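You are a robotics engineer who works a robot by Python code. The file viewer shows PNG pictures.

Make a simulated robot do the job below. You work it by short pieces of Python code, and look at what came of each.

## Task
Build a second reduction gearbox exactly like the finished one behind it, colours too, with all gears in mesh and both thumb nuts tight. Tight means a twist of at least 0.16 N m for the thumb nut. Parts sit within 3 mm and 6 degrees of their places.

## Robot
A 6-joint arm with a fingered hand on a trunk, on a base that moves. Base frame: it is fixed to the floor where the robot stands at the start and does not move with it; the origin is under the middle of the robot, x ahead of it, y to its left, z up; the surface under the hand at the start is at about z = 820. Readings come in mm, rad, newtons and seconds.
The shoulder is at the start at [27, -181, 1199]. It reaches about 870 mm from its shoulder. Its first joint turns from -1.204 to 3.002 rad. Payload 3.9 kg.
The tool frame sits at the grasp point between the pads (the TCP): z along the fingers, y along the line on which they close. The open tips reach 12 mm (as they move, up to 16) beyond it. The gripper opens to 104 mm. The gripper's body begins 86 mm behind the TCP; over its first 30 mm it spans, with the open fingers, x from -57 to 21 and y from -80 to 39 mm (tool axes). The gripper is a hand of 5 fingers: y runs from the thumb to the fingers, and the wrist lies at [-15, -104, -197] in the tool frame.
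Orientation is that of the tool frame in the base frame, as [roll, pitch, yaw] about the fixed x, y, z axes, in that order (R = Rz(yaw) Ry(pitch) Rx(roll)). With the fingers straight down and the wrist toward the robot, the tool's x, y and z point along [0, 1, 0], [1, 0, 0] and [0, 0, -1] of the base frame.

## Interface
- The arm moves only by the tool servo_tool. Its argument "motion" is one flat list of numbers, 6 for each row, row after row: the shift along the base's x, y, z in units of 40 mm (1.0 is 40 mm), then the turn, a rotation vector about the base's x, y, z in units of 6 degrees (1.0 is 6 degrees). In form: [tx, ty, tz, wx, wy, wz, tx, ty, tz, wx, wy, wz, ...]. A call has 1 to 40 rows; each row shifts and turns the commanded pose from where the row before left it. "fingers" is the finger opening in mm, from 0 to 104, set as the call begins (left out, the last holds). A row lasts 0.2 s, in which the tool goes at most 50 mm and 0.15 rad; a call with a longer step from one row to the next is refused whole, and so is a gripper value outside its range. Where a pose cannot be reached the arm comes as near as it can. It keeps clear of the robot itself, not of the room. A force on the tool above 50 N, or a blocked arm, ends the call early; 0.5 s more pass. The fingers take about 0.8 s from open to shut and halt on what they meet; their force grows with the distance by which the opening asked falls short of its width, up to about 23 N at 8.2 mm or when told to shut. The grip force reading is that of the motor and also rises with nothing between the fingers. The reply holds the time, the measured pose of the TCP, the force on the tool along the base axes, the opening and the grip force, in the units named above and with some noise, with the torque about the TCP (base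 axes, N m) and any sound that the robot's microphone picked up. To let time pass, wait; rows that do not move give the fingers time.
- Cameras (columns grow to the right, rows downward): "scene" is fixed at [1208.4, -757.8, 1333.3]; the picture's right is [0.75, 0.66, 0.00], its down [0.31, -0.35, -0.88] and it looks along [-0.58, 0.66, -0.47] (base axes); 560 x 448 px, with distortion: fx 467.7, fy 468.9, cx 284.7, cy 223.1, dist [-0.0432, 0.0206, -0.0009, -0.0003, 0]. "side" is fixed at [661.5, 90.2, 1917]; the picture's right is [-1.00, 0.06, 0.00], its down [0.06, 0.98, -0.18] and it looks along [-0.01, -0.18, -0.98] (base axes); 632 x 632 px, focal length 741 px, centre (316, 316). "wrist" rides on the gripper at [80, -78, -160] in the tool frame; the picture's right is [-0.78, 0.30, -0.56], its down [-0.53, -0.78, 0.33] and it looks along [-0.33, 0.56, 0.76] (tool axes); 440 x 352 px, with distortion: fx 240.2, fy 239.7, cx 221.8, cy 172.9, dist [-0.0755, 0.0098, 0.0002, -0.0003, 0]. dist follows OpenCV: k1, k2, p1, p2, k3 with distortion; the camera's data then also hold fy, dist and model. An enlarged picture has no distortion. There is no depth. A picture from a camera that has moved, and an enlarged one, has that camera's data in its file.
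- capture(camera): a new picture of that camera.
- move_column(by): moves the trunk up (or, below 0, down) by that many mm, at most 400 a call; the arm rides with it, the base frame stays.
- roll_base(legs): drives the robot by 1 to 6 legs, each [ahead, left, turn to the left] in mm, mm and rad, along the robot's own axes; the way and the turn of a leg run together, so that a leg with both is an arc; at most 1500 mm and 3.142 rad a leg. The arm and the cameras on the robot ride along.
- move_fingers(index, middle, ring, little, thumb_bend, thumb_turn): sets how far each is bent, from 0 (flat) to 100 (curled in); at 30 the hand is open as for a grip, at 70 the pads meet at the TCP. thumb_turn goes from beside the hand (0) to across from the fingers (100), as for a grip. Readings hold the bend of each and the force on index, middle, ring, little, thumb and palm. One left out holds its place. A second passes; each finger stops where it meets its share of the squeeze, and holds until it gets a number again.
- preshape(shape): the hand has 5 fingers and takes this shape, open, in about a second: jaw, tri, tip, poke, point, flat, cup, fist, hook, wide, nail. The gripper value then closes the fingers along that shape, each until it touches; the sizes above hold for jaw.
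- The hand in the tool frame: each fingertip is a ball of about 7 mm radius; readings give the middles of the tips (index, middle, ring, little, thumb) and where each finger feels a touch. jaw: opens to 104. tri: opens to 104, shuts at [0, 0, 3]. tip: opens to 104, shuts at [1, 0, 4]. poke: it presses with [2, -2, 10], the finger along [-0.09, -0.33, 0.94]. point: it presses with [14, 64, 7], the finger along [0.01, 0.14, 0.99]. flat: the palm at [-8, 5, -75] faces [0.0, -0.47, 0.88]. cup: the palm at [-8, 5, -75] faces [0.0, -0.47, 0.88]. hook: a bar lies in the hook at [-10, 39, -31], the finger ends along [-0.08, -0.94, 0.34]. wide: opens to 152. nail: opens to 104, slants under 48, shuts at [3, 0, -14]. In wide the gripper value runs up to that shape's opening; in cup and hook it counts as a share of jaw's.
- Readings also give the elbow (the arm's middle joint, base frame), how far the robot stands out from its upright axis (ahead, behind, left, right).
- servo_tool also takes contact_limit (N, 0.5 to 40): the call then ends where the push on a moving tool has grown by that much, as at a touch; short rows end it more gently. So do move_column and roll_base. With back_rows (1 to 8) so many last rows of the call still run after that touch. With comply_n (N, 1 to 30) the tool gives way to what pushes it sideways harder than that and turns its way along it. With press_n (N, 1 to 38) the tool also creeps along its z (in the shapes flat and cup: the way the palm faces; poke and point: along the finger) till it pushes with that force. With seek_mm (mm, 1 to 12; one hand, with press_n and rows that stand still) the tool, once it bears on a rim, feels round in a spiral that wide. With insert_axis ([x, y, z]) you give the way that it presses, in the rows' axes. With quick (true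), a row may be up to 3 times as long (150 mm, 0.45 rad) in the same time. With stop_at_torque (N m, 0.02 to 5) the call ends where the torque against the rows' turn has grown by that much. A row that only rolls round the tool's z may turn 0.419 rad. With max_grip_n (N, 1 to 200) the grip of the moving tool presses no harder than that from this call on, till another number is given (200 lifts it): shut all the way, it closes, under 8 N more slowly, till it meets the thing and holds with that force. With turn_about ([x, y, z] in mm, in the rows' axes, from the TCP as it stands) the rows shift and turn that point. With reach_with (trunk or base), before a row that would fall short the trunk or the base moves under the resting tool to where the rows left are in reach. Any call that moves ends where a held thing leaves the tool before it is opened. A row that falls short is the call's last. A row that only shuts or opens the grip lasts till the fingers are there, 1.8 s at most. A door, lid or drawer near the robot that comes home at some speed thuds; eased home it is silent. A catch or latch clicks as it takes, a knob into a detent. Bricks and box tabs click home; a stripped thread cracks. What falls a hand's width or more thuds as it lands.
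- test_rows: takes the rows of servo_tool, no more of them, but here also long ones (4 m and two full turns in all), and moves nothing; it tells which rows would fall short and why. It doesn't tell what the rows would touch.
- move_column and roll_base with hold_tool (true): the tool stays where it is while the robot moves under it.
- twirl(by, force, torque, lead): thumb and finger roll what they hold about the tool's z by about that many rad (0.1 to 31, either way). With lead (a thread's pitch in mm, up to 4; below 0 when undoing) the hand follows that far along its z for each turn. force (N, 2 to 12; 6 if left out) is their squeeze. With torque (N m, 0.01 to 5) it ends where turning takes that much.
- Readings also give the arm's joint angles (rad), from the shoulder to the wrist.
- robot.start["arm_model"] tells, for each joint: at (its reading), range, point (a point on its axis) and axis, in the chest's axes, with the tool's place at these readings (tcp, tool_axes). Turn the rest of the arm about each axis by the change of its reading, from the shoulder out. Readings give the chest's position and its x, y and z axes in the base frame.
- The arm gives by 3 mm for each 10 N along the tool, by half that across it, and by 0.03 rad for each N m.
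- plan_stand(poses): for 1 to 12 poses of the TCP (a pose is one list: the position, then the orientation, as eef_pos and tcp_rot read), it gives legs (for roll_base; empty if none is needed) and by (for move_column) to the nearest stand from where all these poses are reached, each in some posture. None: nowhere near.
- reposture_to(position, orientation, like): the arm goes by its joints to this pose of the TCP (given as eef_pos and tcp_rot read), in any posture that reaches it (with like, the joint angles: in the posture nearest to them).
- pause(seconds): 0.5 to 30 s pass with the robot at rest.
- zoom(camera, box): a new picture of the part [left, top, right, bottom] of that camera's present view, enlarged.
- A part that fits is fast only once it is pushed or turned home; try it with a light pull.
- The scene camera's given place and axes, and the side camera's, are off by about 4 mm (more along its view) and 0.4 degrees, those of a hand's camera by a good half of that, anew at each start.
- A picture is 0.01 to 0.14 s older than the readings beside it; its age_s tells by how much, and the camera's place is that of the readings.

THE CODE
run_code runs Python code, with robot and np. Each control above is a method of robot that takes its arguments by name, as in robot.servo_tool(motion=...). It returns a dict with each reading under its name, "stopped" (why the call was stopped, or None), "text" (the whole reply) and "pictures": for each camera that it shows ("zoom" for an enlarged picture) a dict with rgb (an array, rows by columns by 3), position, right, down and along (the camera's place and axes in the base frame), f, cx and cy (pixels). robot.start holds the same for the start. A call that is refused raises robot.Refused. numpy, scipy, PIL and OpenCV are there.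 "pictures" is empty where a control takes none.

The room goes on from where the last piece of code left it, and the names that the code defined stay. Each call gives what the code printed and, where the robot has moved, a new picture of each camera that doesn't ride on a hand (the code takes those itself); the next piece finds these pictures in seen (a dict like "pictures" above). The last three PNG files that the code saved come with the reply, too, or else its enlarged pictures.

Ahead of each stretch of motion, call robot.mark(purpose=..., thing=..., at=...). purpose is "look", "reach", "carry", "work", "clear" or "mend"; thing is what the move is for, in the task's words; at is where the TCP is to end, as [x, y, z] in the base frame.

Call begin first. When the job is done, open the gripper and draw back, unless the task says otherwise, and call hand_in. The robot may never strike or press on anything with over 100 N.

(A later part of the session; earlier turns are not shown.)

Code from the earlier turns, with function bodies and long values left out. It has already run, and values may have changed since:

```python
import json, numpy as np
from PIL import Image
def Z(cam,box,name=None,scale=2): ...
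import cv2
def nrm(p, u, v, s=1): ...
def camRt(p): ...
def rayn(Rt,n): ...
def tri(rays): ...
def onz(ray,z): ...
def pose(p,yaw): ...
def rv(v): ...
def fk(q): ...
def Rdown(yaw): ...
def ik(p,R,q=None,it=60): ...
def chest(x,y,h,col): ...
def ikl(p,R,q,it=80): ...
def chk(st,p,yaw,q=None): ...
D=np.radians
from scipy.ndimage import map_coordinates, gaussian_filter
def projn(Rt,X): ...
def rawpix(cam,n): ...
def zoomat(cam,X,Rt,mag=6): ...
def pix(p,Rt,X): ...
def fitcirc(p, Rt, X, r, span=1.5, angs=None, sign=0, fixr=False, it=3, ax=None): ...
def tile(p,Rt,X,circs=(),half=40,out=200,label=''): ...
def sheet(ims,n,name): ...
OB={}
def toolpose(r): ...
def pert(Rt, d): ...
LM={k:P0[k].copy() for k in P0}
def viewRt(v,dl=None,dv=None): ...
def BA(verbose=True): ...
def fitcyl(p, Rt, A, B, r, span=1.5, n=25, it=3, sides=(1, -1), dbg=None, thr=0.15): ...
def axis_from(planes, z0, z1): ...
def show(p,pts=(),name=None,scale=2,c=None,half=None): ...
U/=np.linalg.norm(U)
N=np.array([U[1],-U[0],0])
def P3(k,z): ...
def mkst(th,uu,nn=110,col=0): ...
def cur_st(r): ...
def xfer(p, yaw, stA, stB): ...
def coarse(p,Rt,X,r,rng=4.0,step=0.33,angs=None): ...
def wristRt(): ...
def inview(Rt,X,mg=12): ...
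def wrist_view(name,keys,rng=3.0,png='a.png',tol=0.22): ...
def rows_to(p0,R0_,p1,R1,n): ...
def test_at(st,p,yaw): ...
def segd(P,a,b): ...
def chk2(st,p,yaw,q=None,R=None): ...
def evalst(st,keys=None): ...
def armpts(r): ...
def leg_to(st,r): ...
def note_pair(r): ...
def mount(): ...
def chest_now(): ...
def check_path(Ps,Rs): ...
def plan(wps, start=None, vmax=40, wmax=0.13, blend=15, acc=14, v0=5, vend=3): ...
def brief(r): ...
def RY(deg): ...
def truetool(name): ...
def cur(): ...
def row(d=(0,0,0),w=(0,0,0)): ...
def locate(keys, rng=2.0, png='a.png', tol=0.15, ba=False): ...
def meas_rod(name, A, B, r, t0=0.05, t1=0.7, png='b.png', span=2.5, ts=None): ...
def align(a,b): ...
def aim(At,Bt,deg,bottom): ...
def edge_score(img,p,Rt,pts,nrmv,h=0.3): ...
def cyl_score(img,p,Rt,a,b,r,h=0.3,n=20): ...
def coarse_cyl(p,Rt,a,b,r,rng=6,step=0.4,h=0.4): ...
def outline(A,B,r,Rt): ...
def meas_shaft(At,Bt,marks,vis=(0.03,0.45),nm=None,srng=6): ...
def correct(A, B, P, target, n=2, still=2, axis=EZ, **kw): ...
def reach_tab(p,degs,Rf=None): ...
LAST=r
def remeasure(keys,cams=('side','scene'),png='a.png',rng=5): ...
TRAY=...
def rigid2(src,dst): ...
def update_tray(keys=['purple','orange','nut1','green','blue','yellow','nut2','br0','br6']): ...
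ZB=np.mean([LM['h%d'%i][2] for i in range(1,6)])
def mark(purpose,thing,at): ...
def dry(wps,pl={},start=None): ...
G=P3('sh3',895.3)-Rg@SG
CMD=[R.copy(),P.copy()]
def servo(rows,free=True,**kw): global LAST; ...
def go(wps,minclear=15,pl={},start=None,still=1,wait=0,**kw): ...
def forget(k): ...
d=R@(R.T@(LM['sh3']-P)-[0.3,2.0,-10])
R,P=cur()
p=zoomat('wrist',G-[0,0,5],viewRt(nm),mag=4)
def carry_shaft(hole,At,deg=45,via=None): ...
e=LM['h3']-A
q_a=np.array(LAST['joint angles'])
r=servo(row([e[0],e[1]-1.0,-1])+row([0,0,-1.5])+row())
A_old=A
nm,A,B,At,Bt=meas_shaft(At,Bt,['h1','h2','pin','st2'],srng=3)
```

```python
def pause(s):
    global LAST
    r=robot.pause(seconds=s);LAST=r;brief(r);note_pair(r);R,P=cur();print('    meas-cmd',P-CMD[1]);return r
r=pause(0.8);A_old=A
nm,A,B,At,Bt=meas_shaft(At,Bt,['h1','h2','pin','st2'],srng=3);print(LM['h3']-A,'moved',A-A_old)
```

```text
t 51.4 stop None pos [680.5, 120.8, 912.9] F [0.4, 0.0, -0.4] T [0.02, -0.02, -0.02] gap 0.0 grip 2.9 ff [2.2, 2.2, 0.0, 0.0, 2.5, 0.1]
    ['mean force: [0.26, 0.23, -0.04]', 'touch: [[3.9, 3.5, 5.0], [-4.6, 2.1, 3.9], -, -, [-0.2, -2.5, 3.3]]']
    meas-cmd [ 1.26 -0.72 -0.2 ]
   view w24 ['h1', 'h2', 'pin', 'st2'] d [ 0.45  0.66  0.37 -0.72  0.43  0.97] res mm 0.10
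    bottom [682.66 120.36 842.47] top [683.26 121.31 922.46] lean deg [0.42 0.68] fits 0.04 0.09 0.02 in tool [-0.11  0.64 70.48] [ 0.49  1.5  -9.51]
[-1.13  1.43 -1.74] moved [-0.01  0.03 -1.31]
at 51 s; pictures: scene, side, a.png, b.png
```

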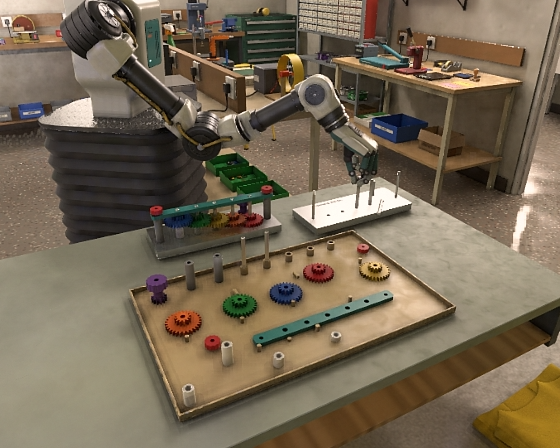

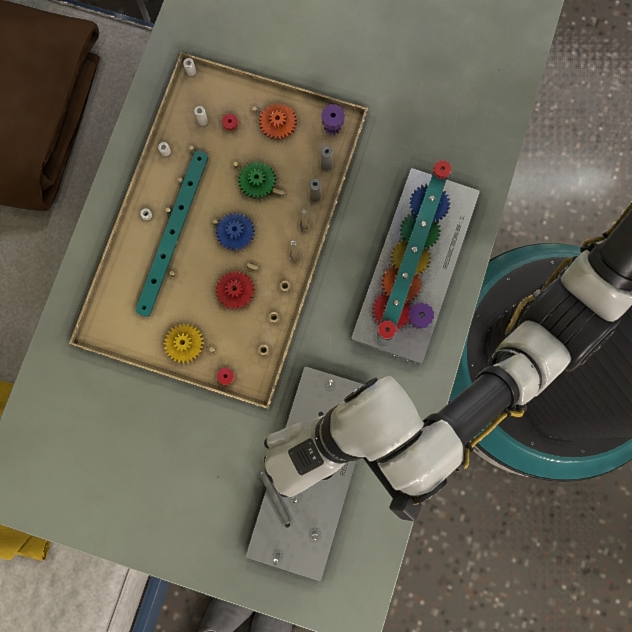

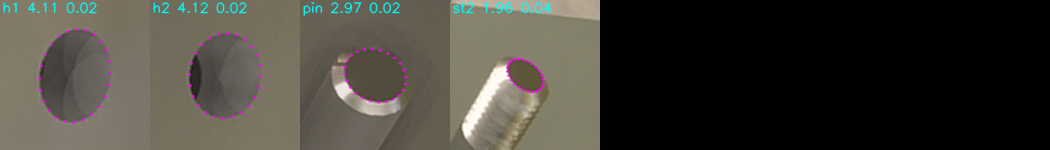

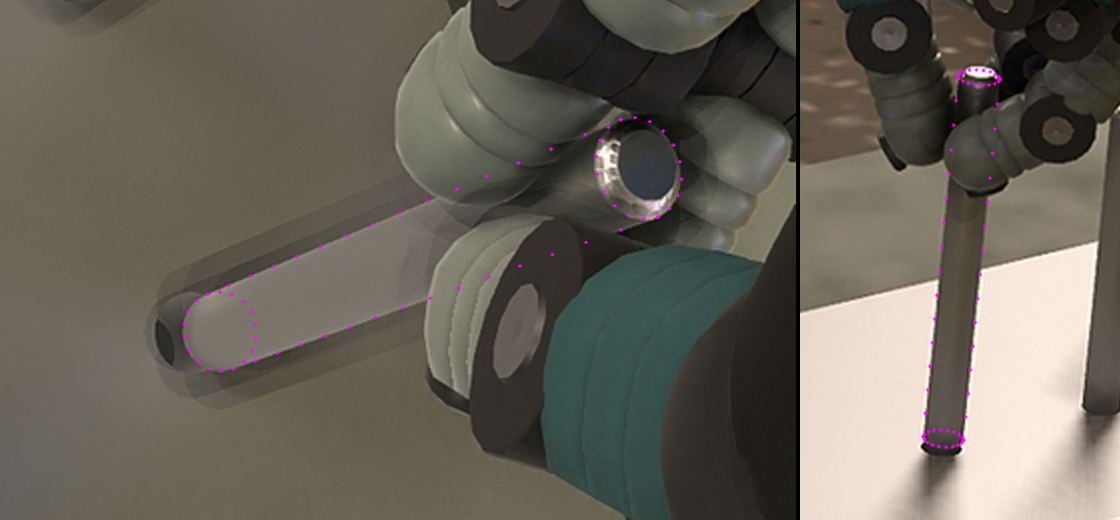

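```python
def shaft_in(hole,marks,A,B,At,Bt,tol=0.75):
    for i in range(3):
        e=LM[hole]-A
        if np.hypot(*e[:2])<tol: break
        dz=min(0,e[2]+1.6)
        servo(row([e[0]*0.9,e[1]*0.9,dz])+row()*2);A_old=A
        nm,A,B,At,Bt=meas_shaft(At,Bt,marks,srng=3);print(LM[hole]-A,'moved',A-A_old)
    else:
        if np.hypot(*(LM[hole]-A)[:2])>tol: return None
    gap=A[2]-ZB
    lean=(A-B)[:2]
    servo(row([0,0,-gap/2-1])*2+row([lean[0]*0.4,lean[1]*0.4,-2.3])*2+row([0,0,-2.3])*4+row(),contact_limit=3.0)
    nm,A,B,At,Bt=meas_shaft(At,Bt,marks,vis=(0.25,0.5),srng=3);print('depth',LM[hole]-A)
    return nm,A,B,At,Bt
out=shaft_in('h3',['h1','h2','pin','st2'],A,B,At,Bt)
```

```text
t 52.1 stop None pos [681.7, 121.8, 912.4] F [-0.4, 1.0, -0.3] T [0.01, -0.01, -0.03] gap 0.0 grip 2.5 ff [2.1, 2.2, 0.0, 0.0, 2.6, 0.1]
    ['mean force: [-0.05, -0.1, -0.37]', 'touch: [[3.5, 2.8, 5.2], [-4.5, 3.0, 4.3], -, -, [0.0, -1.6, 2.7]]', "joints allow a turn about the tool's z of: [0.0, -1.92]"]
    meas-cmd [ 1.89 -0.31 -0.47] [-0.94  0.19 -0.57]
   view w25 ['h1', 'h2', 'pin', 'st2'] d [1.78 0.34 1.04 0.11 1.07 0.37] res mm 0.09
    bottom [682.15 122.2  842.63] top [682.73 123.26 922.62] lean deg [0.42 0.76] fits 0.03 0.09 0.02 in tool [-0.03  0.6  70.43] [ 0.61  1.45 -9.56]
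[-0.62 -0.41 -1.91] moved [-0.52  1.84  0.17]
t 54.1 stop None pos [680.3, 121.8, 896.7] F [0.1, -0.3, -1.0] T [0.0, 0.01, 0.03] gap 0.0 grip 2.7 ff [2.1, 2.1, 0.1, 0.1, 2.6, 0.0]
    ['touch: [[3.8, 3.2, 3.8], [-3.8, 3.0, 4.5], -, -, [0.0, -1.3, 2.8]]', "joints allow a turn about the tool's z of: [0.0, -1.745]"]
    meas-cmd [1.02 0.02 1.86] [-0.22 -0.51 -1.11]
   view w26 ['h1', 'h2', 'pin', 'st2'] d [ 0.38 -0.44  0.98  0.68  0.45 -0.9 ] res mm 0.12
    bottom [681.5  121.58 826.77] top [681.87 123.86 906.74] lean deg [0.27 1.63] fits 0.05 0.06 0.01 in tool [-1.02  0.23 70.46] [ 0.84  1.49 -9.51]
depth [ 0.03  0.2  13.96]
at 54 s; pictures: scene, side, a.png, b.png
```

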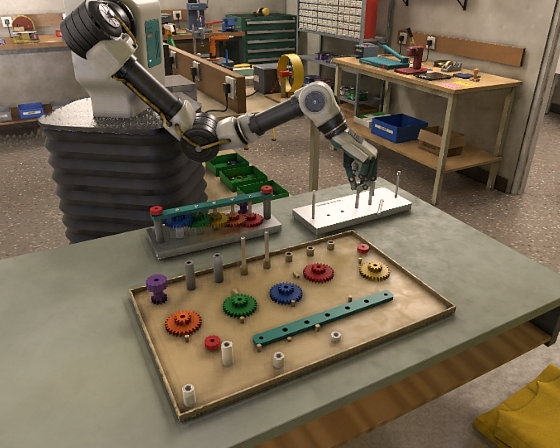

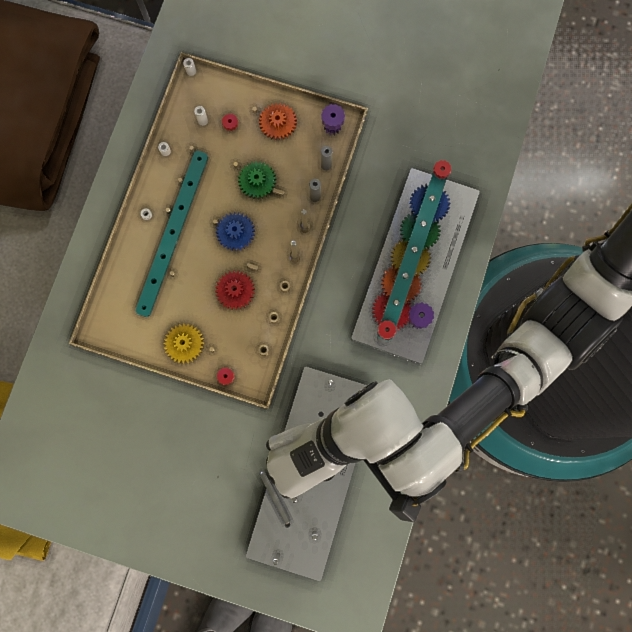

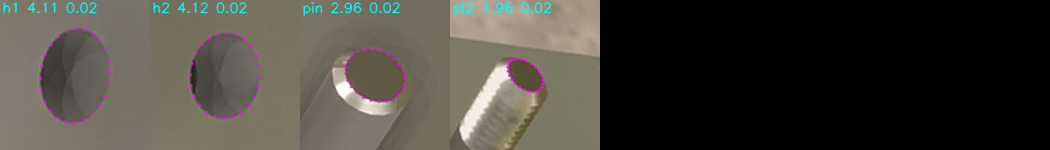

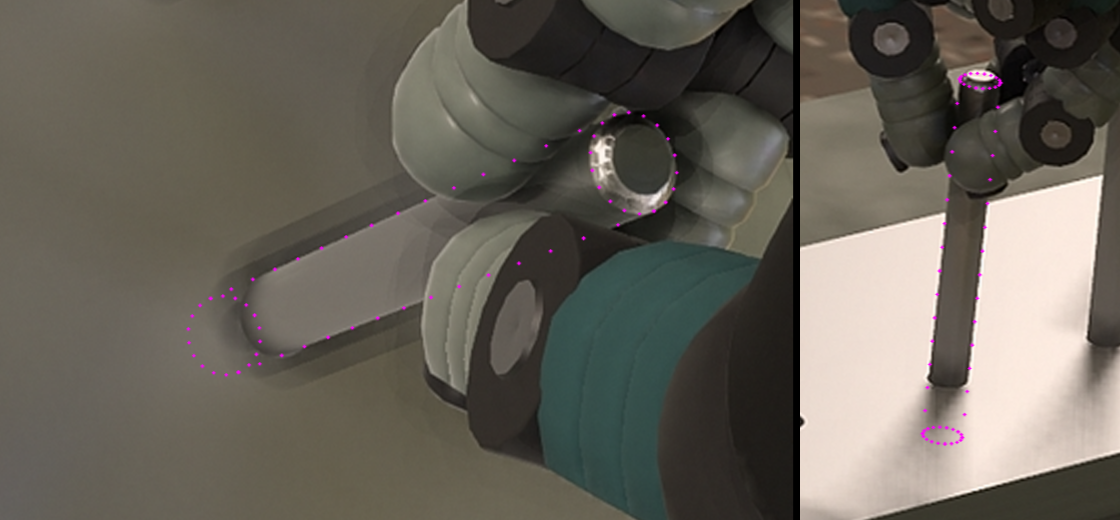

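```python
def fetch_shaft(k,deg,marks,thing,over=None):
    Rg=RY(deg);G=P3(k,895.0)-Rg@np.array([0.0,1.8,0]);mark('reach',thing,G);R,P=CMD
    r=go([(P+[0,0,44],R)]+(over or [])+[(G+[0,0,44],Rg),(G,Rg)],pl=dict(blend=16),wait=1,still=2,fingers=19)
    nm=locate(marks+[k]);R,P=truetool(nm);s=R.T@(LM[k]-P);print('shaft in tool',s);forget(0)
    d=s-[0.0,1.8,-10]
    if np.abs(d[:2]).max()<1.3 and abs(d[2])<2: d=d*0
    else: d=d*0.8
    r=servo(row(R@d)+row()*2,fingers=1.5,max_grip_n=2.5);print(r['fingertips'])
    p=zoomat('wrist',G-[0,0,5],viewRt(nm),mag=4);show(p,[],'b.png',1.3)
    R,P=cur();At=R.T@(P3(k,824.8)-P);print('bottom in tool',At)
    return At
for dg in (30,35,40):
    Rg=RY(dg);G=P3('sh2',895.3);R,P=cur()
    dry([(P+[0,0,44],R),(G+[0,0,44],Rg),(G,Rg)],dict(blend=16))
At=fetch_shaft('sh2',35,['h1','nut2','yellow','red','blue'],'fourth shaft')
```

```text
14 (0.16, 21, 0.1) every row is in reach
14 (0.16, 19, 0.2) every row is in reach
14 (0.16, 18, 0.1) every row is in reach
t 58.9 stop None pos [676.2, -192.3, 893.5] F [0.8, 0.7, 0.3] T [0.0, 0.0, -0.01] gap 18.4 grip 0.0 ff [0.0, 0.0, 0.1, 0.0, 0.2, 0.1]
    ['mean force: [0.3, 0.06, -0.33]', "joints allow a turn about the tool's z of: [1.396, -1.92]"]
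    meas-cmd [ 1.3  -0.49 -0.68] [ 1.22 -2.02  4.1 ]
   rows 17 margin 0.16 clear 20 off [ 1.3  -0.49 -0.68] [ 1.22 -2.02  4.1 ]
   view w27 ['nut2', 'yellow', 'red', 'blue', 'sh2'] d [-0.46  0.24  0.23  0.29 -0.63 -1.77] res mm 0.10
shaft in tool [ 1.23  1.07 -9.98]
t 60.4 stop None pos [676.2, -192.4, 893.2] F [0.1, -0.1, -0.1] T [-0.01, -0.02, -0.02] gap 0.8 grip 2.8 ff [1.4, 1.1, 0.0, 0.0, 1.7, 0.0]
    ['mean force: [-0.2, 0.1, 0.24]', 'touch: [[4.4, 3.9, 3.8], [-2.8, 3.7, 4.1], -, -, [0.9, -1.1, 2.7]]', "joints allow a turn about the tool's z of: [1.396, -1.92]"]
    meas-cmd [ 0.96 -0.45 -0.83] [-0.7  -0.69  3.07]
[[9.1, 7.0, 3.6], [-7.4, 7.5, 3.9], [-24.7, -6.8, -59.1], [-36.3, -6.6, -64.9], [0.7, -8.9, 3.5]]
bottom in tool [ 0.92  0.63 69.2 ]
at 60 s; pictures: scene, side, a.png, b.png
```

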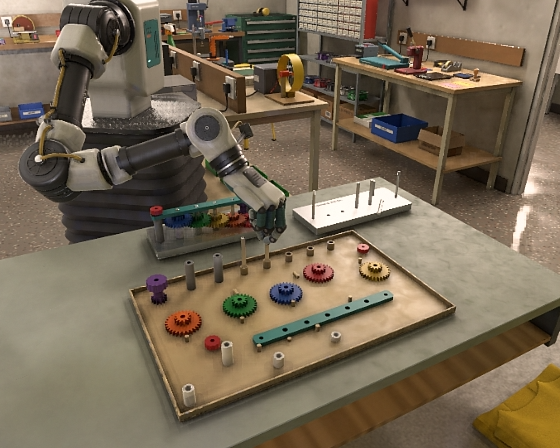

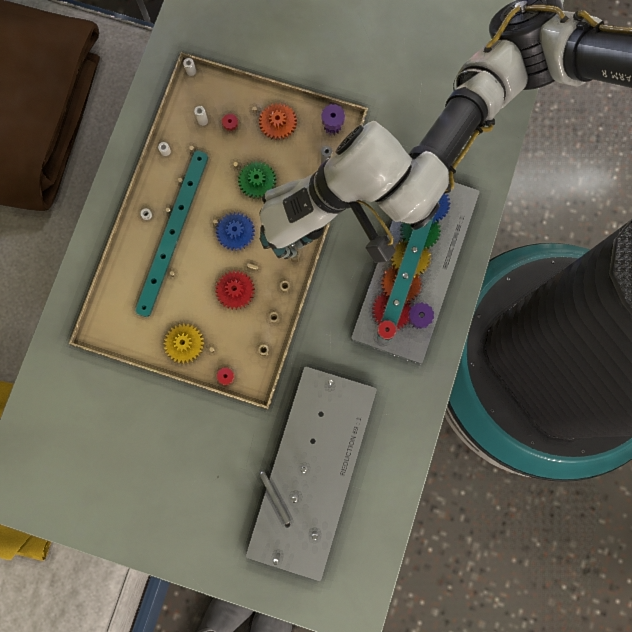

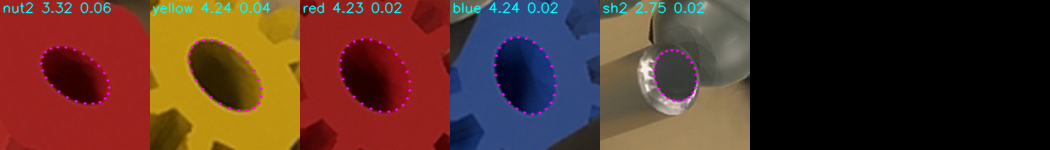

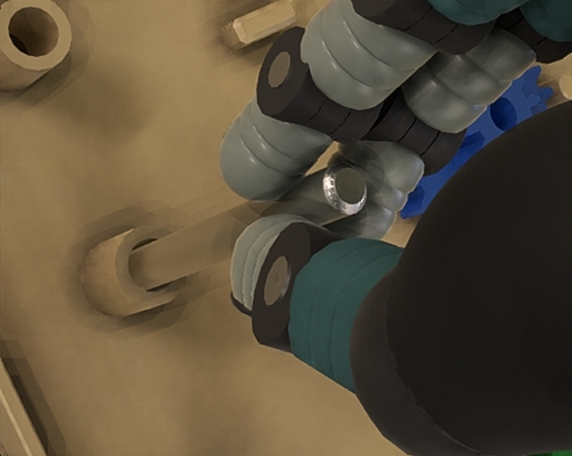

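```python
carry_shaft('h2',[0.3,0.6,69.6])
MK=['h1','pin','st1','st2']
nm,A,B,At,Bt=meas_shaft(np.array([0.3,0.6,69.6]),np.array([0.8,1.8,-10.4]),MK);print(LM['h2']-A)
```

```text
t 64.3 stop None pos [669.0, 82.9, 915.9] F [-0.1, 0.8, -1.0] T [-0.01, 0.0, -0.02] gap 0.9 grip 2.9 ff [0.9, 1.1, 0.0, 0.1, 1.4, 0.0]
    ['mean force: [0.52, -0.1, -0.48]', 'touch: [[3.8, 4.5, 4.0], [-4.1, 4.0, 2.8], -, -, [0.2, -1.3, 2.8]]', "joints allow a turn about the tool's z of: [0.0, -1.92]"]
    meas-cmd [ 2.39 -0.06  0.86] [0.19 1.74 3.27]
   rows 15 margin 0.2 clear 19 off [ 2.39 -0.06  0.86] [0.19 1.74 3.27]
[[9.1, 7.0, 3.6], [-9.3, 6.6, 3.6], [-25.4, -6.2, -60.1], [-36.3, -6.6, -64.9], [-0.2, -6.6, 2.8]]
   view w28 ['h1', 'pin', 'st2'] d [ 0.08  0.81  0.12 -0.21  0.25 -0.2 ] res mm 0.06
    bottom [668.84  83.47 847.45] top [670.94  84.94 927.41] lean deg [1.51 1.05] fits 0.03 0.06 0.02 in tool [ 0.24 -0.18 68.66] [  0.66   2.31 -11.3 ]
[-1.62  0.64 -6.79]
at 64 s; pictures: scene, side, a.png, b.png
```

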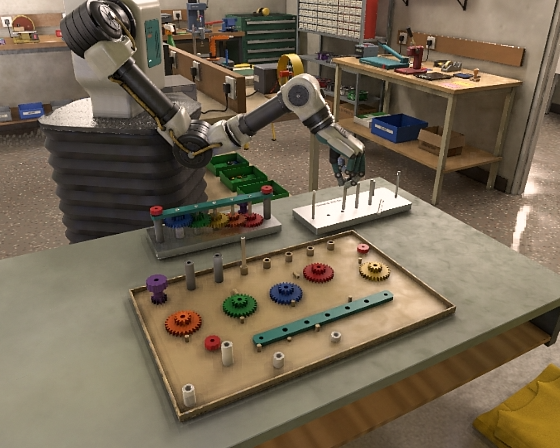

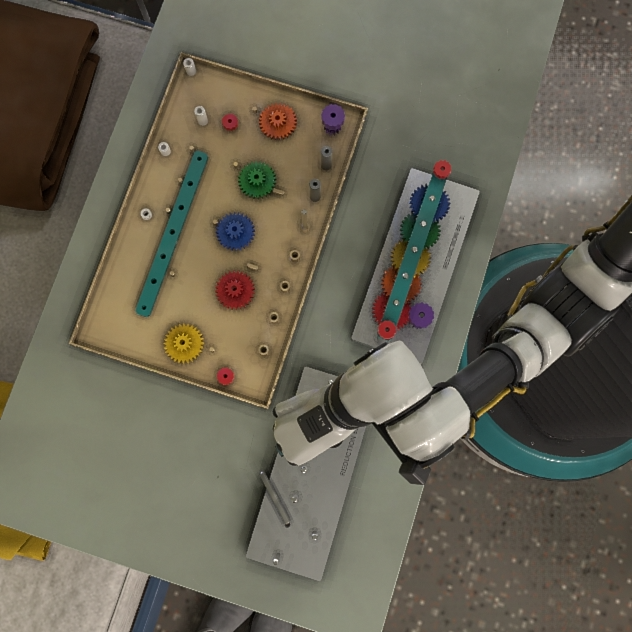

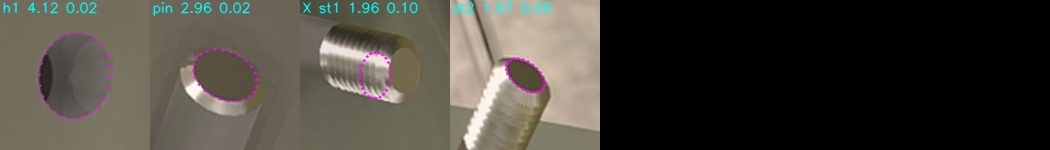

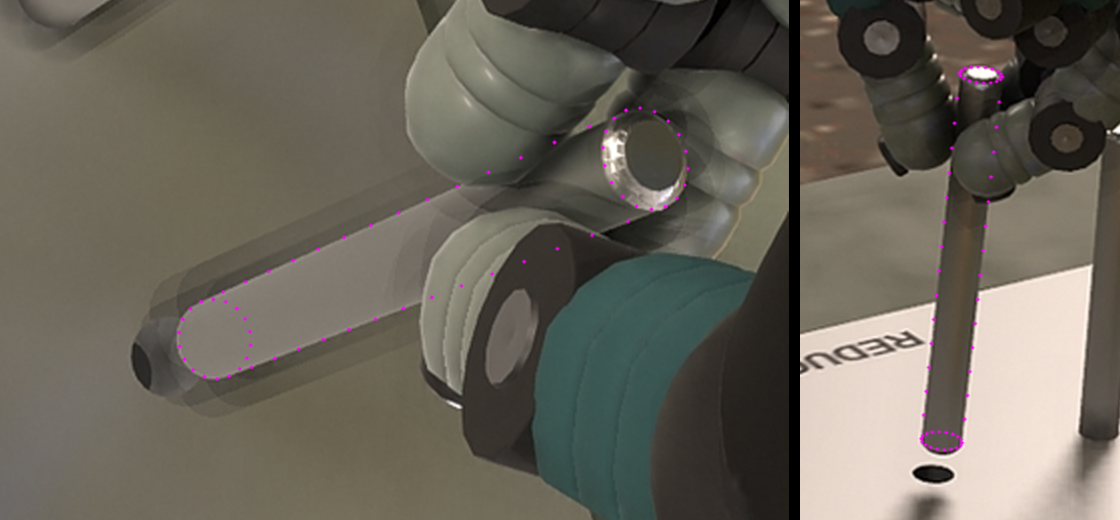

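```python
R,P=truetool(nm)
r=correct(A,B,P,P3('h2',ZB+3),n=2,still=2)
nm,A,B,At,Bt=meas_shaft(At,Bt,MK,srng=3);print(LM['h2']-A)
out=shaft_in('h2',MK,A,B,At,Bt)
```

```text
correct by [-3.42 -0.63 -3.79] [ 1.05 -1.51  0.  ]
t 65.2 stop None pos [665.7, 83.4, 910.7] F [0.4, 0.9, -0.6] T [-0.03, 0.04, -0.02] gap 0.9 grip 2.5 ff [0.8, 0.7, 0.0, 0.1, 1.2, 0.1]
    ['mean force: [0.11, -0.35, -0.48]', 'touch: [[4.5, 4.1, 4.1], [-4.2, 4.4, 2.8], -, -, [0.1, 0.0, 3.2]]', "joints allow a turn about the tool's z of: [0.0, -1.92]"]
    meas-cmd [ 1.72  0.15 -0.24] [-0.67  4.2   3.34]
   view w29 ['h1', 'pin', 'st2'] d [-0.2   0.22  0.43 -0.35 -0.12  0.87] res mm 0.03
    bottom [664.34  82.07 839.6 ] top [669.42  83.02 919.43] lean deg [3.64 0.68] fits 0.04 0.11 0.02 in tool [-0.51 -3.45 72.04] [-1.22  3.76 -7.63]
[2.88 2.04 1.07]
t 65.9 stop None pos [667.3, 83.8, 913.2] F [-0.4, 0.4, -0.4] T [0.0, 0.0, 0.02] gap 0.9 grip 2.6 ff [0.8, 0.7, 0.1, 0.0, 1.2, 0.1]
    ['mean force: [-0.05, 0.07, -0.06]', 'touch: [[4.2, 4.4, 4.4], [-4.1, 5.0, 2.2], -, -, [-0.1, 0.1, 3.1]]', "joints allow a turn about the tool's z of: [0.0, -1.92]"]
    meas-cmd [-0.16 -1.27  0.5 ] [-0.48  3.43  0.5 ]
   view w30 ['h1', 'pin', 'st2'] d [ 0.58 -1.29 -0.18  2.11  0.55 -0.06] res mm 0.07
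    bottom [666.58  83.68 843.05] top [670.65  85.95 922.92] lean deg [2.92 1.62] fits 0.04 0.05 0.01 in tool [-0.69 -2.97 69.07] [  0.29   3.84 -10.63]
[ 0.64  0.43 -2.39] moved [2.24 1.62 3.46]
t 66.6 stop None pos [667.3, 86.0, 910.6] F [-0.4, -0.1, -0.2] T [0.02, 0.01, 0.01] gap 0.9 grip 2.7 ff [0.8, 0.8, 0.0, 0.1, 1.3, 0.0]
    ['mean force: [0.13, 0.2, -0.67]', 'touch: [[3.7, 4.1, 4.5], [-4.2, 5.5, 2.6], -, -, [0.0, -0.5, 2.6]]', "joints allow a turn about the tool's z of: [0.0, -1.92]"]
    meas-cmd [-0.69  1.41 -0.68] [0.1  1.43 0.67]
   view w31 ['h1', 'pin', 'st1', 'st2'] d [1.3  0.48 0.63 0.18 1.21 0.02] res mm 0.08
    bottom [666.15  84.82 837.89] top [671.28  85.47 917.72] lean deg [3.68 0.47] fits 0.04 0.13 0.03 in tool [-0.38 -3.47 72.3 ] [-1.38  3.73 -7.37]
[ 1.07 -0.71  2.78] moved [-0.43  1.14 -5.16]
t 67.3 stop None pos [668.2, 86.1, 910.9] F [-0.6, 0.1, -0.2] T [0.02, 0.03, 0.01] gap 0.9 grip 2.3 ff [0.8, 0.7, 0.0, 0.1, 1.1, 0.1]
    ['mean force: [0.19, 0.25, -0.32]', 'touch: [[4.4, 5.3, 4.0], [-4.1, 5.3, 2.6], -, -, [0.0, 0.1, 2.7]]', "joints allow a turn about the tool's z of: [0.0, -1.92]"]
    meas-cmd [ 0.18  0.86 -0.57] [-0.87  1.99  0.93]
   view w32 ['h1', 'pin', 'st2'] d [ 0.36 -0.3  -0.69  0.29  0.25 -0.01] res mm 0.04
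    bottom [667.76  84.28 838.1 ] top [672.47  85.04 917.96] lean deg [3.37 0.54] fits 0.04 0.09 0.01 in tool [-0.63 -3.24 72.31] [-1.38  3.63 -7.39]
[-0.54 -0.17  2.56] moved [ 1.61 -0.54  0.21]
t 69.3 stop None pos [664.5, 84.7, 896.7] F [-0.6, 0.4, -0.5] T [-0.03, 0.01, -0.02] gap 0.9 grip 2.7 ff [0.8, 0.7, 0.1, 0.0, 1.2, 0.1]
    ['touch: [[4.1, 5.8, 4.4], [-3.7, 5.0, 3.8], -, -, [-0.3, -0.1, 2.5]]', "joints allow a turn about the tool's z of: [0.0, -2.269]"]
    meas-cmd [ 0.61 -0.1  -0.16] [-0.2   1.97  0.67]
   view w33 ['h1', 'pin', 'st2'] d [-0.23 -0.04  0.33  0.39 -0.   -0.86] res mm 0.07
    bottom [666.45  84.62 824.8 ] top [669.9   83.42 904.72] lean deg [ 2.47 -0.86] fits 0.04 0.09 0.01 in tool [ 0.14 -1.3  72.8 ] [-1.79  3.54 -7.03]
depth [ 0.77 -0.51 15.87]
at 69 s; pictures: scene, side, a.png, b.png
```

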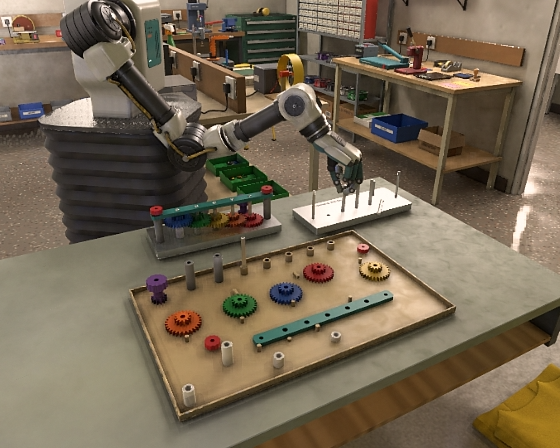

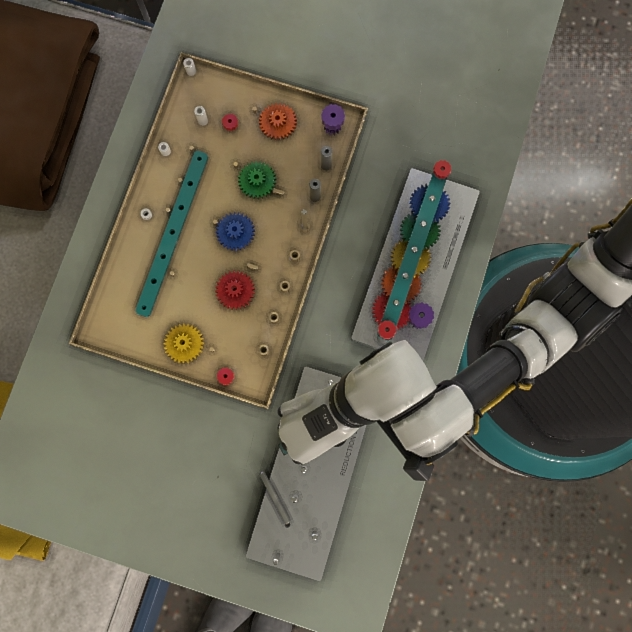

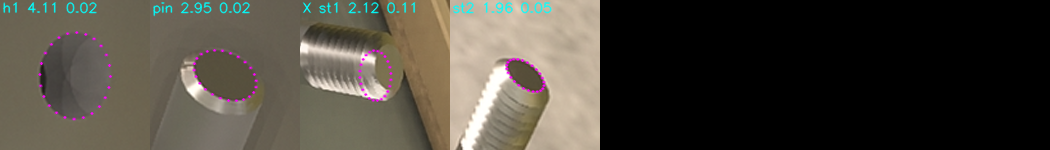

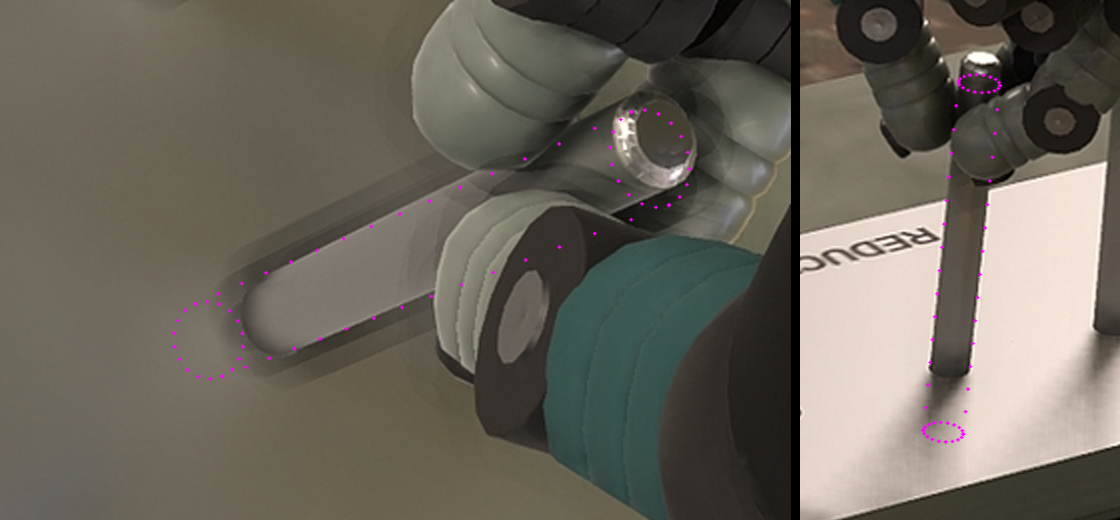

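```python
def coarse_top(p,Rt,X,r1,r2,dz,rng=6,step=0.25):
    img=gaussian_filter(p['rgb'].astype(float),(1.0,1.0,0))
    g=np.arange(-rng,rng+1e-6,step);O=np.stack(np.meshgrid(g,g),-1).reshape(-1,2)
    a=np.radians(np.arange(0,360,15));d=np.c_[np.cos(a),np.sin(a),0*a];C=np.array(X)+np.c_[O,0*O[:,0]]
    def smp(rr,z=0):
        uv=pix(p,Rt,(C[:,None,:]+rr*d[None]+[0,0,z]).reshape(-1,3))
        return np.stack([map_coordinates(img[...,c],[uv[:,1],uv[:,0]],order=1,mode='nearest') for c in range(3)],-1).reshape(len(C),len(a),3)
    inner=np.concatenate([smp(r1-0.45),smp(r1*0.5)],1)
    s=np.sqrt(np.linalg.norm(smp(r1+0.35)-smp(r1-0.35),axis=2)).mean(1)+0.6*np.sqrt(np.linalg.norm(smp(r2+0.35,-dz)-smp(r2-0.35,-dz),axis=2)).mean(1)-1.5*np.sqrt(inner.std(1).sum(1))
    return C[s.argmax()]
import inspect
_coarse=coarse
def coarse(p,Rt,X,r,rng=4.0,step=0.33,angs=None):
    if r==2.8: return coarse_top(p,Rt,X,2.8,4,1.2,rng)
    if r==2.0: return coarse_top(p,Rt,X,2.0,3,1.0,rng)
    if r==3.0: return coarse_top(p,Rt,X,3.0,4,1.0,rng)
    return _coarse(p,Rt,X,r,rng,step,angs)
nm,A,B,At,Bt=meas_shaft(At,Bt,MK,vis=(0.25,0.5),srng=3);print('depth',LM['h2']-A)
Image.open('b.png').save('c.png')
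e=LM['h2']-B
r=servo(row([e[0]*0.35,e[1]*0.35,-(A[2]-826.3)/2])*2+row())
for dg in (0,5,10):
    Rg=RY(dg);G=P3('sh1',895.3);R,P=cur()
    dry([(P+[0,0,44],R),(G+[0,0,44],Rg),(G,Rg)],dict(blend=16))
```

```text
view w34 ['h1', 'pin', 'st1', 'st2'] d [-0.25 -0.02  0.34  0.45  0.07 -0.78] res mm 0.07
    bottom [667.06  83.87 828.34] top [668.92  85.15 908.31] lean deg [1.34 0.92] fits 0.05 0.06 0.01 in tool [-0.77 -0.97 69.25] [  0.21   3.48 -10.62]
depth [ 0.16  0.24 12.33]
t 70.0 stop None pos [662.5, 82.8, 895.1] F [0.1, 0.5, -0.3] T [0.04, -0.02, -0.02] gap 0.9 grip 2.6 ff [1.1, 0.9, 0.0, 0.0, 1.3, 0.0]
    ['touch: [[3.7, 5.3, 3.7], [-3.9, 5.0, 3.4], -, -, [0.6, -0.5, 3.7]]', "joints allow a turn about the tool's z of: [0.0, -2.269]"]
    meas-cmd [-0.38 -0.49 -0.16] [0.97 0.03 0.07]
14 (0.19, 23, 0.2) every row is in reach
14 (0.19, 23, 0.1) every row is in reach
14 (0.19, 22, 0.2) every row is in reach
at 70 s; pictures: scene, side, a.png, b.png, c.png
```

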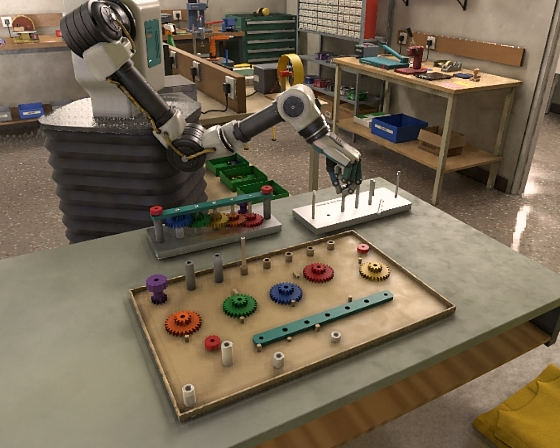

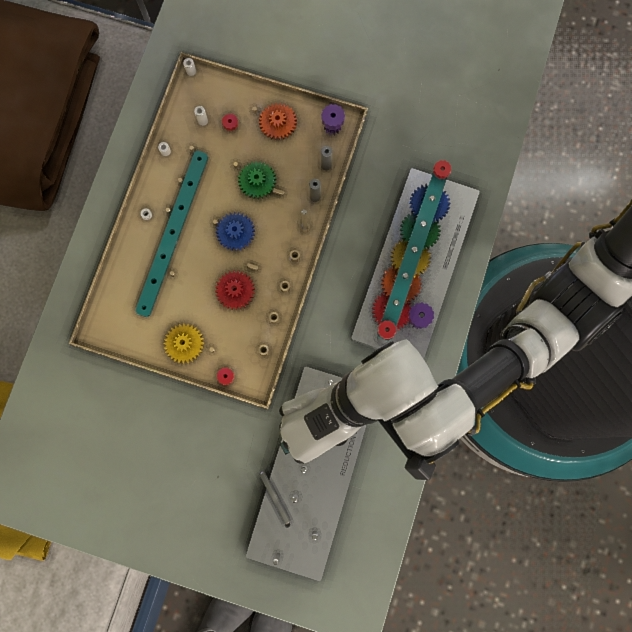

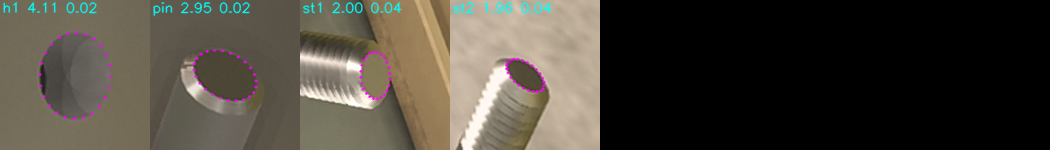

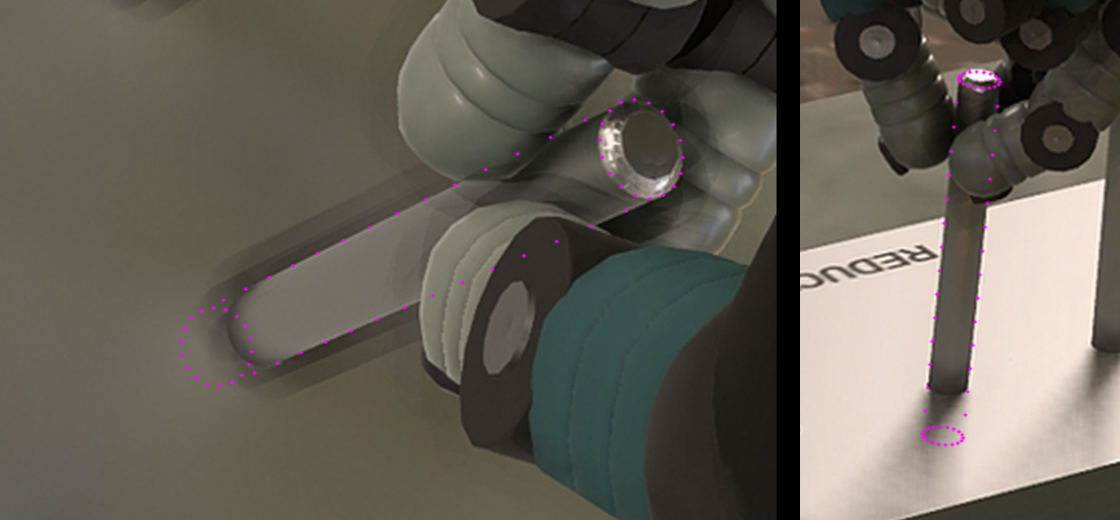

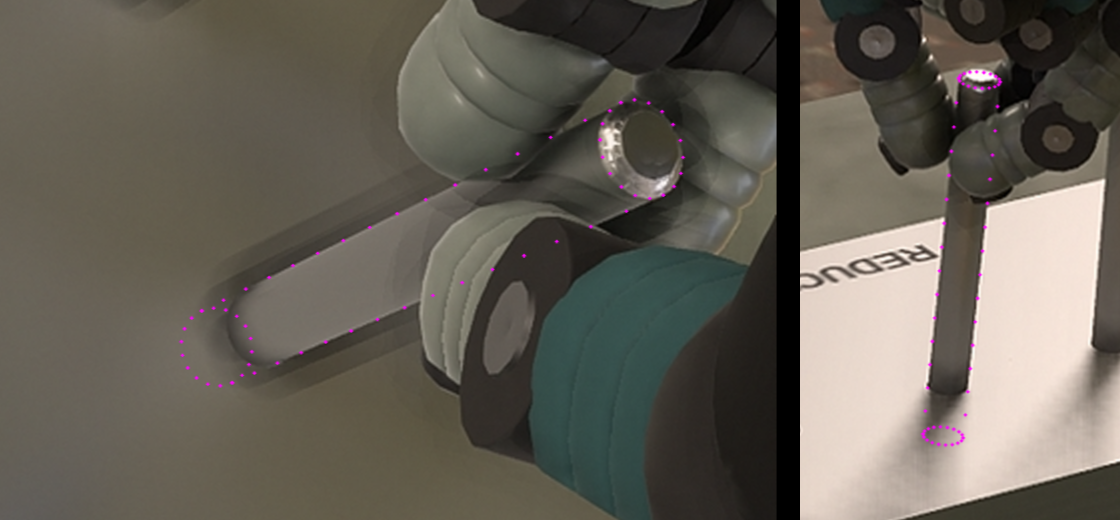

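```python
def fetch_shaft(k,deg,marks,thing,over=None):
    Rg=RY(deg);G=P3(k,895.5)-Rg@np.array([0.0,1.8,0]);mark('reach',thing,G);R,P=CMD
    r=go([(P+[0,0,44],R)]+(over or [])+[(G+[0,0,44],Rg),(G,Rg)],pl=dict(blend=16),wait=1,still=2,fingers=19)
    nm=locate(marks+[k]);R,P=truetool(nm);s=R.T@(LM[k]-P);print('shaft in tool',s);forget(0)
    d=s-[0.0,1.8,-10]
    if np.abs(d[:2]).max()<1.3 and abs(d[2])<2: d=d*0
    else: d=d*0.8
    r=servo(row(R@d)+row()*2,fingers=1.0,max_grip_n=2.8);print(r['fingertips'])
    p=zoomat('wrist',G-[0,0,5],viewRt(nm),mag=4);show(p,[],'c.png',1.3)
    R,P=cur();At=R.T@(P3(k,824.8)-P);print('bottom in tool',At)
    return At
At=fetch_shaft('sh1',5,['nut2','yellow','red','blue','green'],'fifth shaft')
assert min(LAST['finger forces'][0],LAST['finger forces'][1],LAST['finger forces'][4])>0.5
At=np.array([At[0]*0.5,0.3,At[2]])
carry_shaft('h1',At,via=P3('h1',900)+55*N-5*U)
MK=['pin','st1','st2','mn2']
nm,A,B,At,Bt=meas_shaft(At,np.array([0.5,1.8,At[2]-80]),MK);print(LM['h1']-A)
```

```text
t 74.8 stop None pos [657.3, -237.1, 895.5] F [-0.2, 0.1, 0.2] T [-0.03, -0.01, -0.01] gap 20.3 grip 0.2 ff [0.0, 0.0, 0.1, 0.1, 0.0, 0.0]
    ['mean force: [0.02, 0.07, 0.13]', "joints allow a turn about the tool's z of: [0.698, -0.175]"]
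    meas-cmd [ 0.25 -0.43  0.32] [-1.44 -3.44  0.94]
   rows 17 margin 0.19 clear 24 off [ 0.25 -0.43  0.32] [-1.44 -3.44  0.94]
   view w35 ['red', 'blue', 'sh1'] d [-0.55  0.41  0.16  0.03  1.27  2.59] res mm 0.10
shaft in tool [ 0.4   2.1  -8.82]
t 76.5 stop None pos [657.2, -237.5, 895.0] F [0.3, -0.6, -0.2] T [-0.03, -0.01, 0.0] gap 0.0 grip 3.2 ff [1.4, 2.7, 0.1, 0.0, 2.3, 0.0]
    ['mean force: [0.04, 0.28, -0.05]', 'touch: [[3.2, 1.8, 2.7], [-4.2, 3.2, 4.5], -, -, [-0.7, -3.2, 2.8]]', "joints allow a turn about the tool's z of: [0.698, -0.175]"]
    meas-cmd [ 0.1  -0.71 -0.23] [-1.13 -2.37  1.52]
[[9.2, 2.7, 4.0], [-7.7, 5.8, 4.2], [-24.9, -6.7, -59.9], [-36.7, -6.5, -65.7], [0.3, -9.3, 3.5]]
bottom in tool [ 0.78  1.18 70.56]
t 80.5 stop None pos [651.7, 47.2, 914.1] F [-0.8, -0.1, -0.2] T [0.03, -0.01, 0.0] gap 0.0 grip 2.4 ff [1.2, 2.6, 0.0, 0.0, 2.1, 0.0]
    ['mean force: [0.15, -0.13, -0.14]', 'touch: [[4.7, 3.3, 3.9], [-3.8, 3.3, 3.2], -, -, [-0.1, -1.7, 2.6]]', "joints allow a turn about the tool's z of: [0.175, -1.571]"]
    meas-cmd [-1.2   1.22 -2.07] [ 2.54 -0.66 -6.23]
   rows 16 margin 0.24 clear 19 off [-1.2   1.22 -2.07] [ 2.54 -0.66 -6.23]
[[9.2, 2.7, 4.0], [-7.7, 5.8, 4.2], [-24.9, -6.5, -60.7], [-36.7, -6.5, -65.7], [0.3, -9.3, 3.5]]
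   view w36 ['pin', 'st1', 'st2'] d [ 0.74 -0.63  0.4   0.58  0.57 -0.5 ] res mm 0.01
    bottom [651.07  46.91 844.13] top [653.36  47.31 924.1 ] lean deg [1.64 0.28] fits 0.05 0.06 0.02 in tool [ 0.47 -1.48 70.54] [ 0.01  0.95 -9.42]
[ 1.78 -0.61 -3.42]
at 81 s; pictures: scene, side, c.png, a.png, b.png
```

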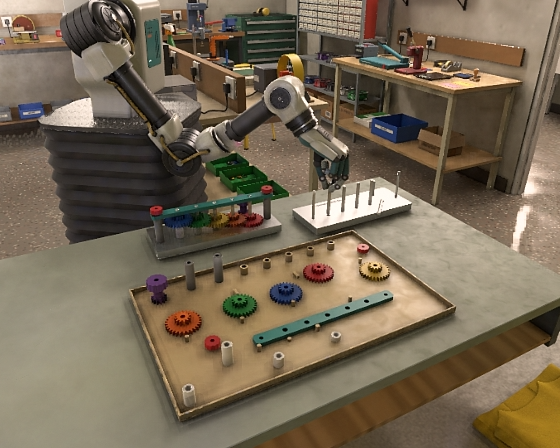

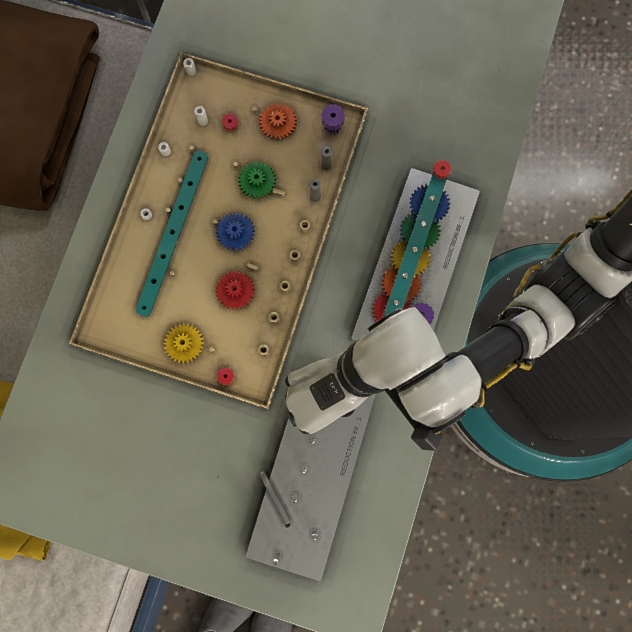

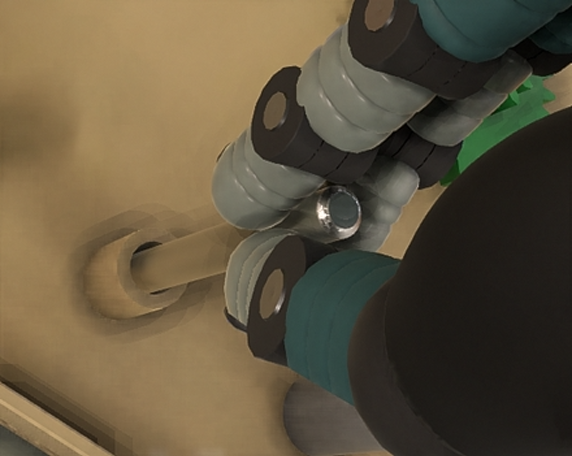

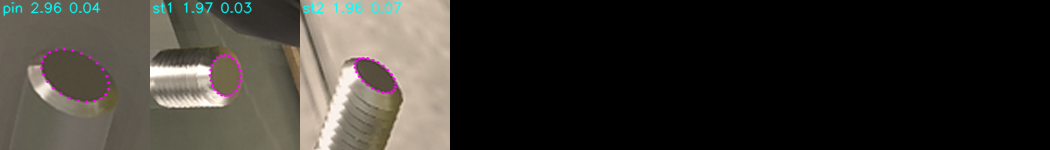

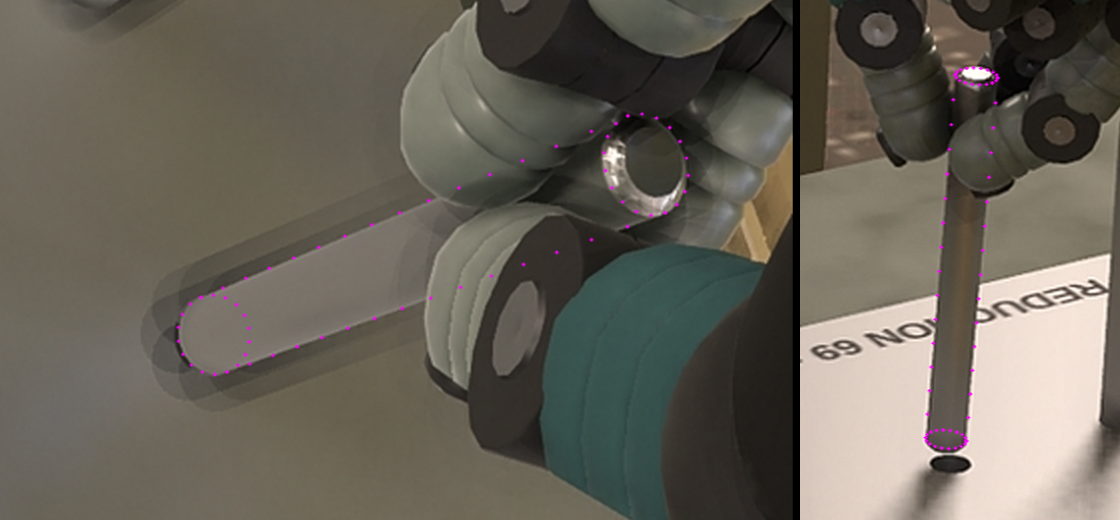

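```python
MK=['pin','st1','st2']
R,P=truetool(nm)
r=correct(A,B,P,P3('h1',ZB+2.5),n=2,still=2)
nm,A,B,At,Bt=meas_shaft(At,Bt,MK,srng=3);print(LM['h1']-A)
out=shaft_in('h1',MK,A,B,At,Bt,tol=0.9)
```

```text
correct by [-0.24 -0.96 -0.92] [ 0.28 -1.64 -0.  ]
t 81.6 stop None pos [652.9, 44.6, 914.4] F [0.9, 0.0, -0.2] T [0.0, 0.03, 0.03] gap 0.0 grip 2.6 ff [1.3, 2.6, 0.0, 0.0, 2.1, 0.1]
    ['mean force: [0.05, 0.01, -0.48]', 'touch: [[4.3, 3.5, 4.2], [-3.8, 2.9, 4.1], -, -, [-0.3, -1.7, 3.1]]', "joints allow a turn about the tool's z of: [0.0, -1.571]"]
    meas-cmd [ 0.76 -0.27 -0.5 ] [ 2.22  0.31 -5.08]
   view w37 ['pin', 'st1', 'st2'] d [ 0.26 -0.21 -0.23  0.53  0.1  -0.28] res mm 0.03
    bottom [653.8   45.5  844.01] top [653.85  45.68 924.01] lean deg [0.03 0.13] fits 0.05 0.08 0.02 in tool [ 0.32 -1.49 70.63] [ 0.03  1.03 -9.33]
[-0.96  0.8  -3.3 ]
t 82.4 stop None pos [653.0, 45.5, 913.3] F [-0.4, -0.1, -0.2] T [-0.02, 0.03, -0.02] gap 0.0 grip 2.8 ff [1.2, 2.5, 0.1, 0.1, 2.1, 0.1]
    ['mean force: [-0.18, -0.21, -0.39]', 'touch: [[3.3, 3.0, 4.0], [-4.7, 3.1, 3.2], -, -, [-0.6, -2.3, 3.0]]', "joints allow a turn about the tool's z of: [0.0, -1.571]"]
    meas-cmd [ 1.02  0.41 -0.49] [ 1.44  1.48 -3.83]
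   view w38 ['pin', 'st1', 'st2'] d [ 1.02  0.    0.06  0.65  1.1  -0.44] res mm 0.07
    bottom [653.66  46.4  841.5 ] top [653.73  46.7  921.5 ] lean deg [0.05 0.21] fits 0.07 0.08 0.02 in tool [ 0.18 -1.36 70.87] [-0.03  1.17 -9.09]
[-0.81 -0.1  -0.79] moved [-0.14  0.9  -2.51]
t 84.4 stop None pos [652.3, 44.1, 897.5] F [0.5, 0.5, -1.0] T [-0.01, -0.01, 0.01] gap 0.0 grip 2.8 ff [1.3, 2.6, 0.0, 0.1, 2.1, 0.0]
    ['touch: [[4.5, 2.9, 3.9], [-4.0, 2.8, 3.9], -, -, [-0.3, -2.0, 3.2]]', "joints allow a turn about the tool's z of: [0.0, -1.745]"]
    meas-cmd [ 0.14 -1.69  1.46] [ 0.37  0.38 -2.79]
   view w39 ['pin'] d [ 0.32 -0.46 -0.06  0.37  0.22  0.3 ] res mm 0.01
    bottom [653.87  45.21 826.34] top [653.45  43.93 906.32] lean deg [-0.3  -0.92] fits 0.06 0.08 0.01 in tool [ 0.65  0.25 72.04] [-0.87  1.62 -7.93]
depth [-1.02  1.09 14.37]
at 84 s; pictures: scene, side, a.png, b.png
```

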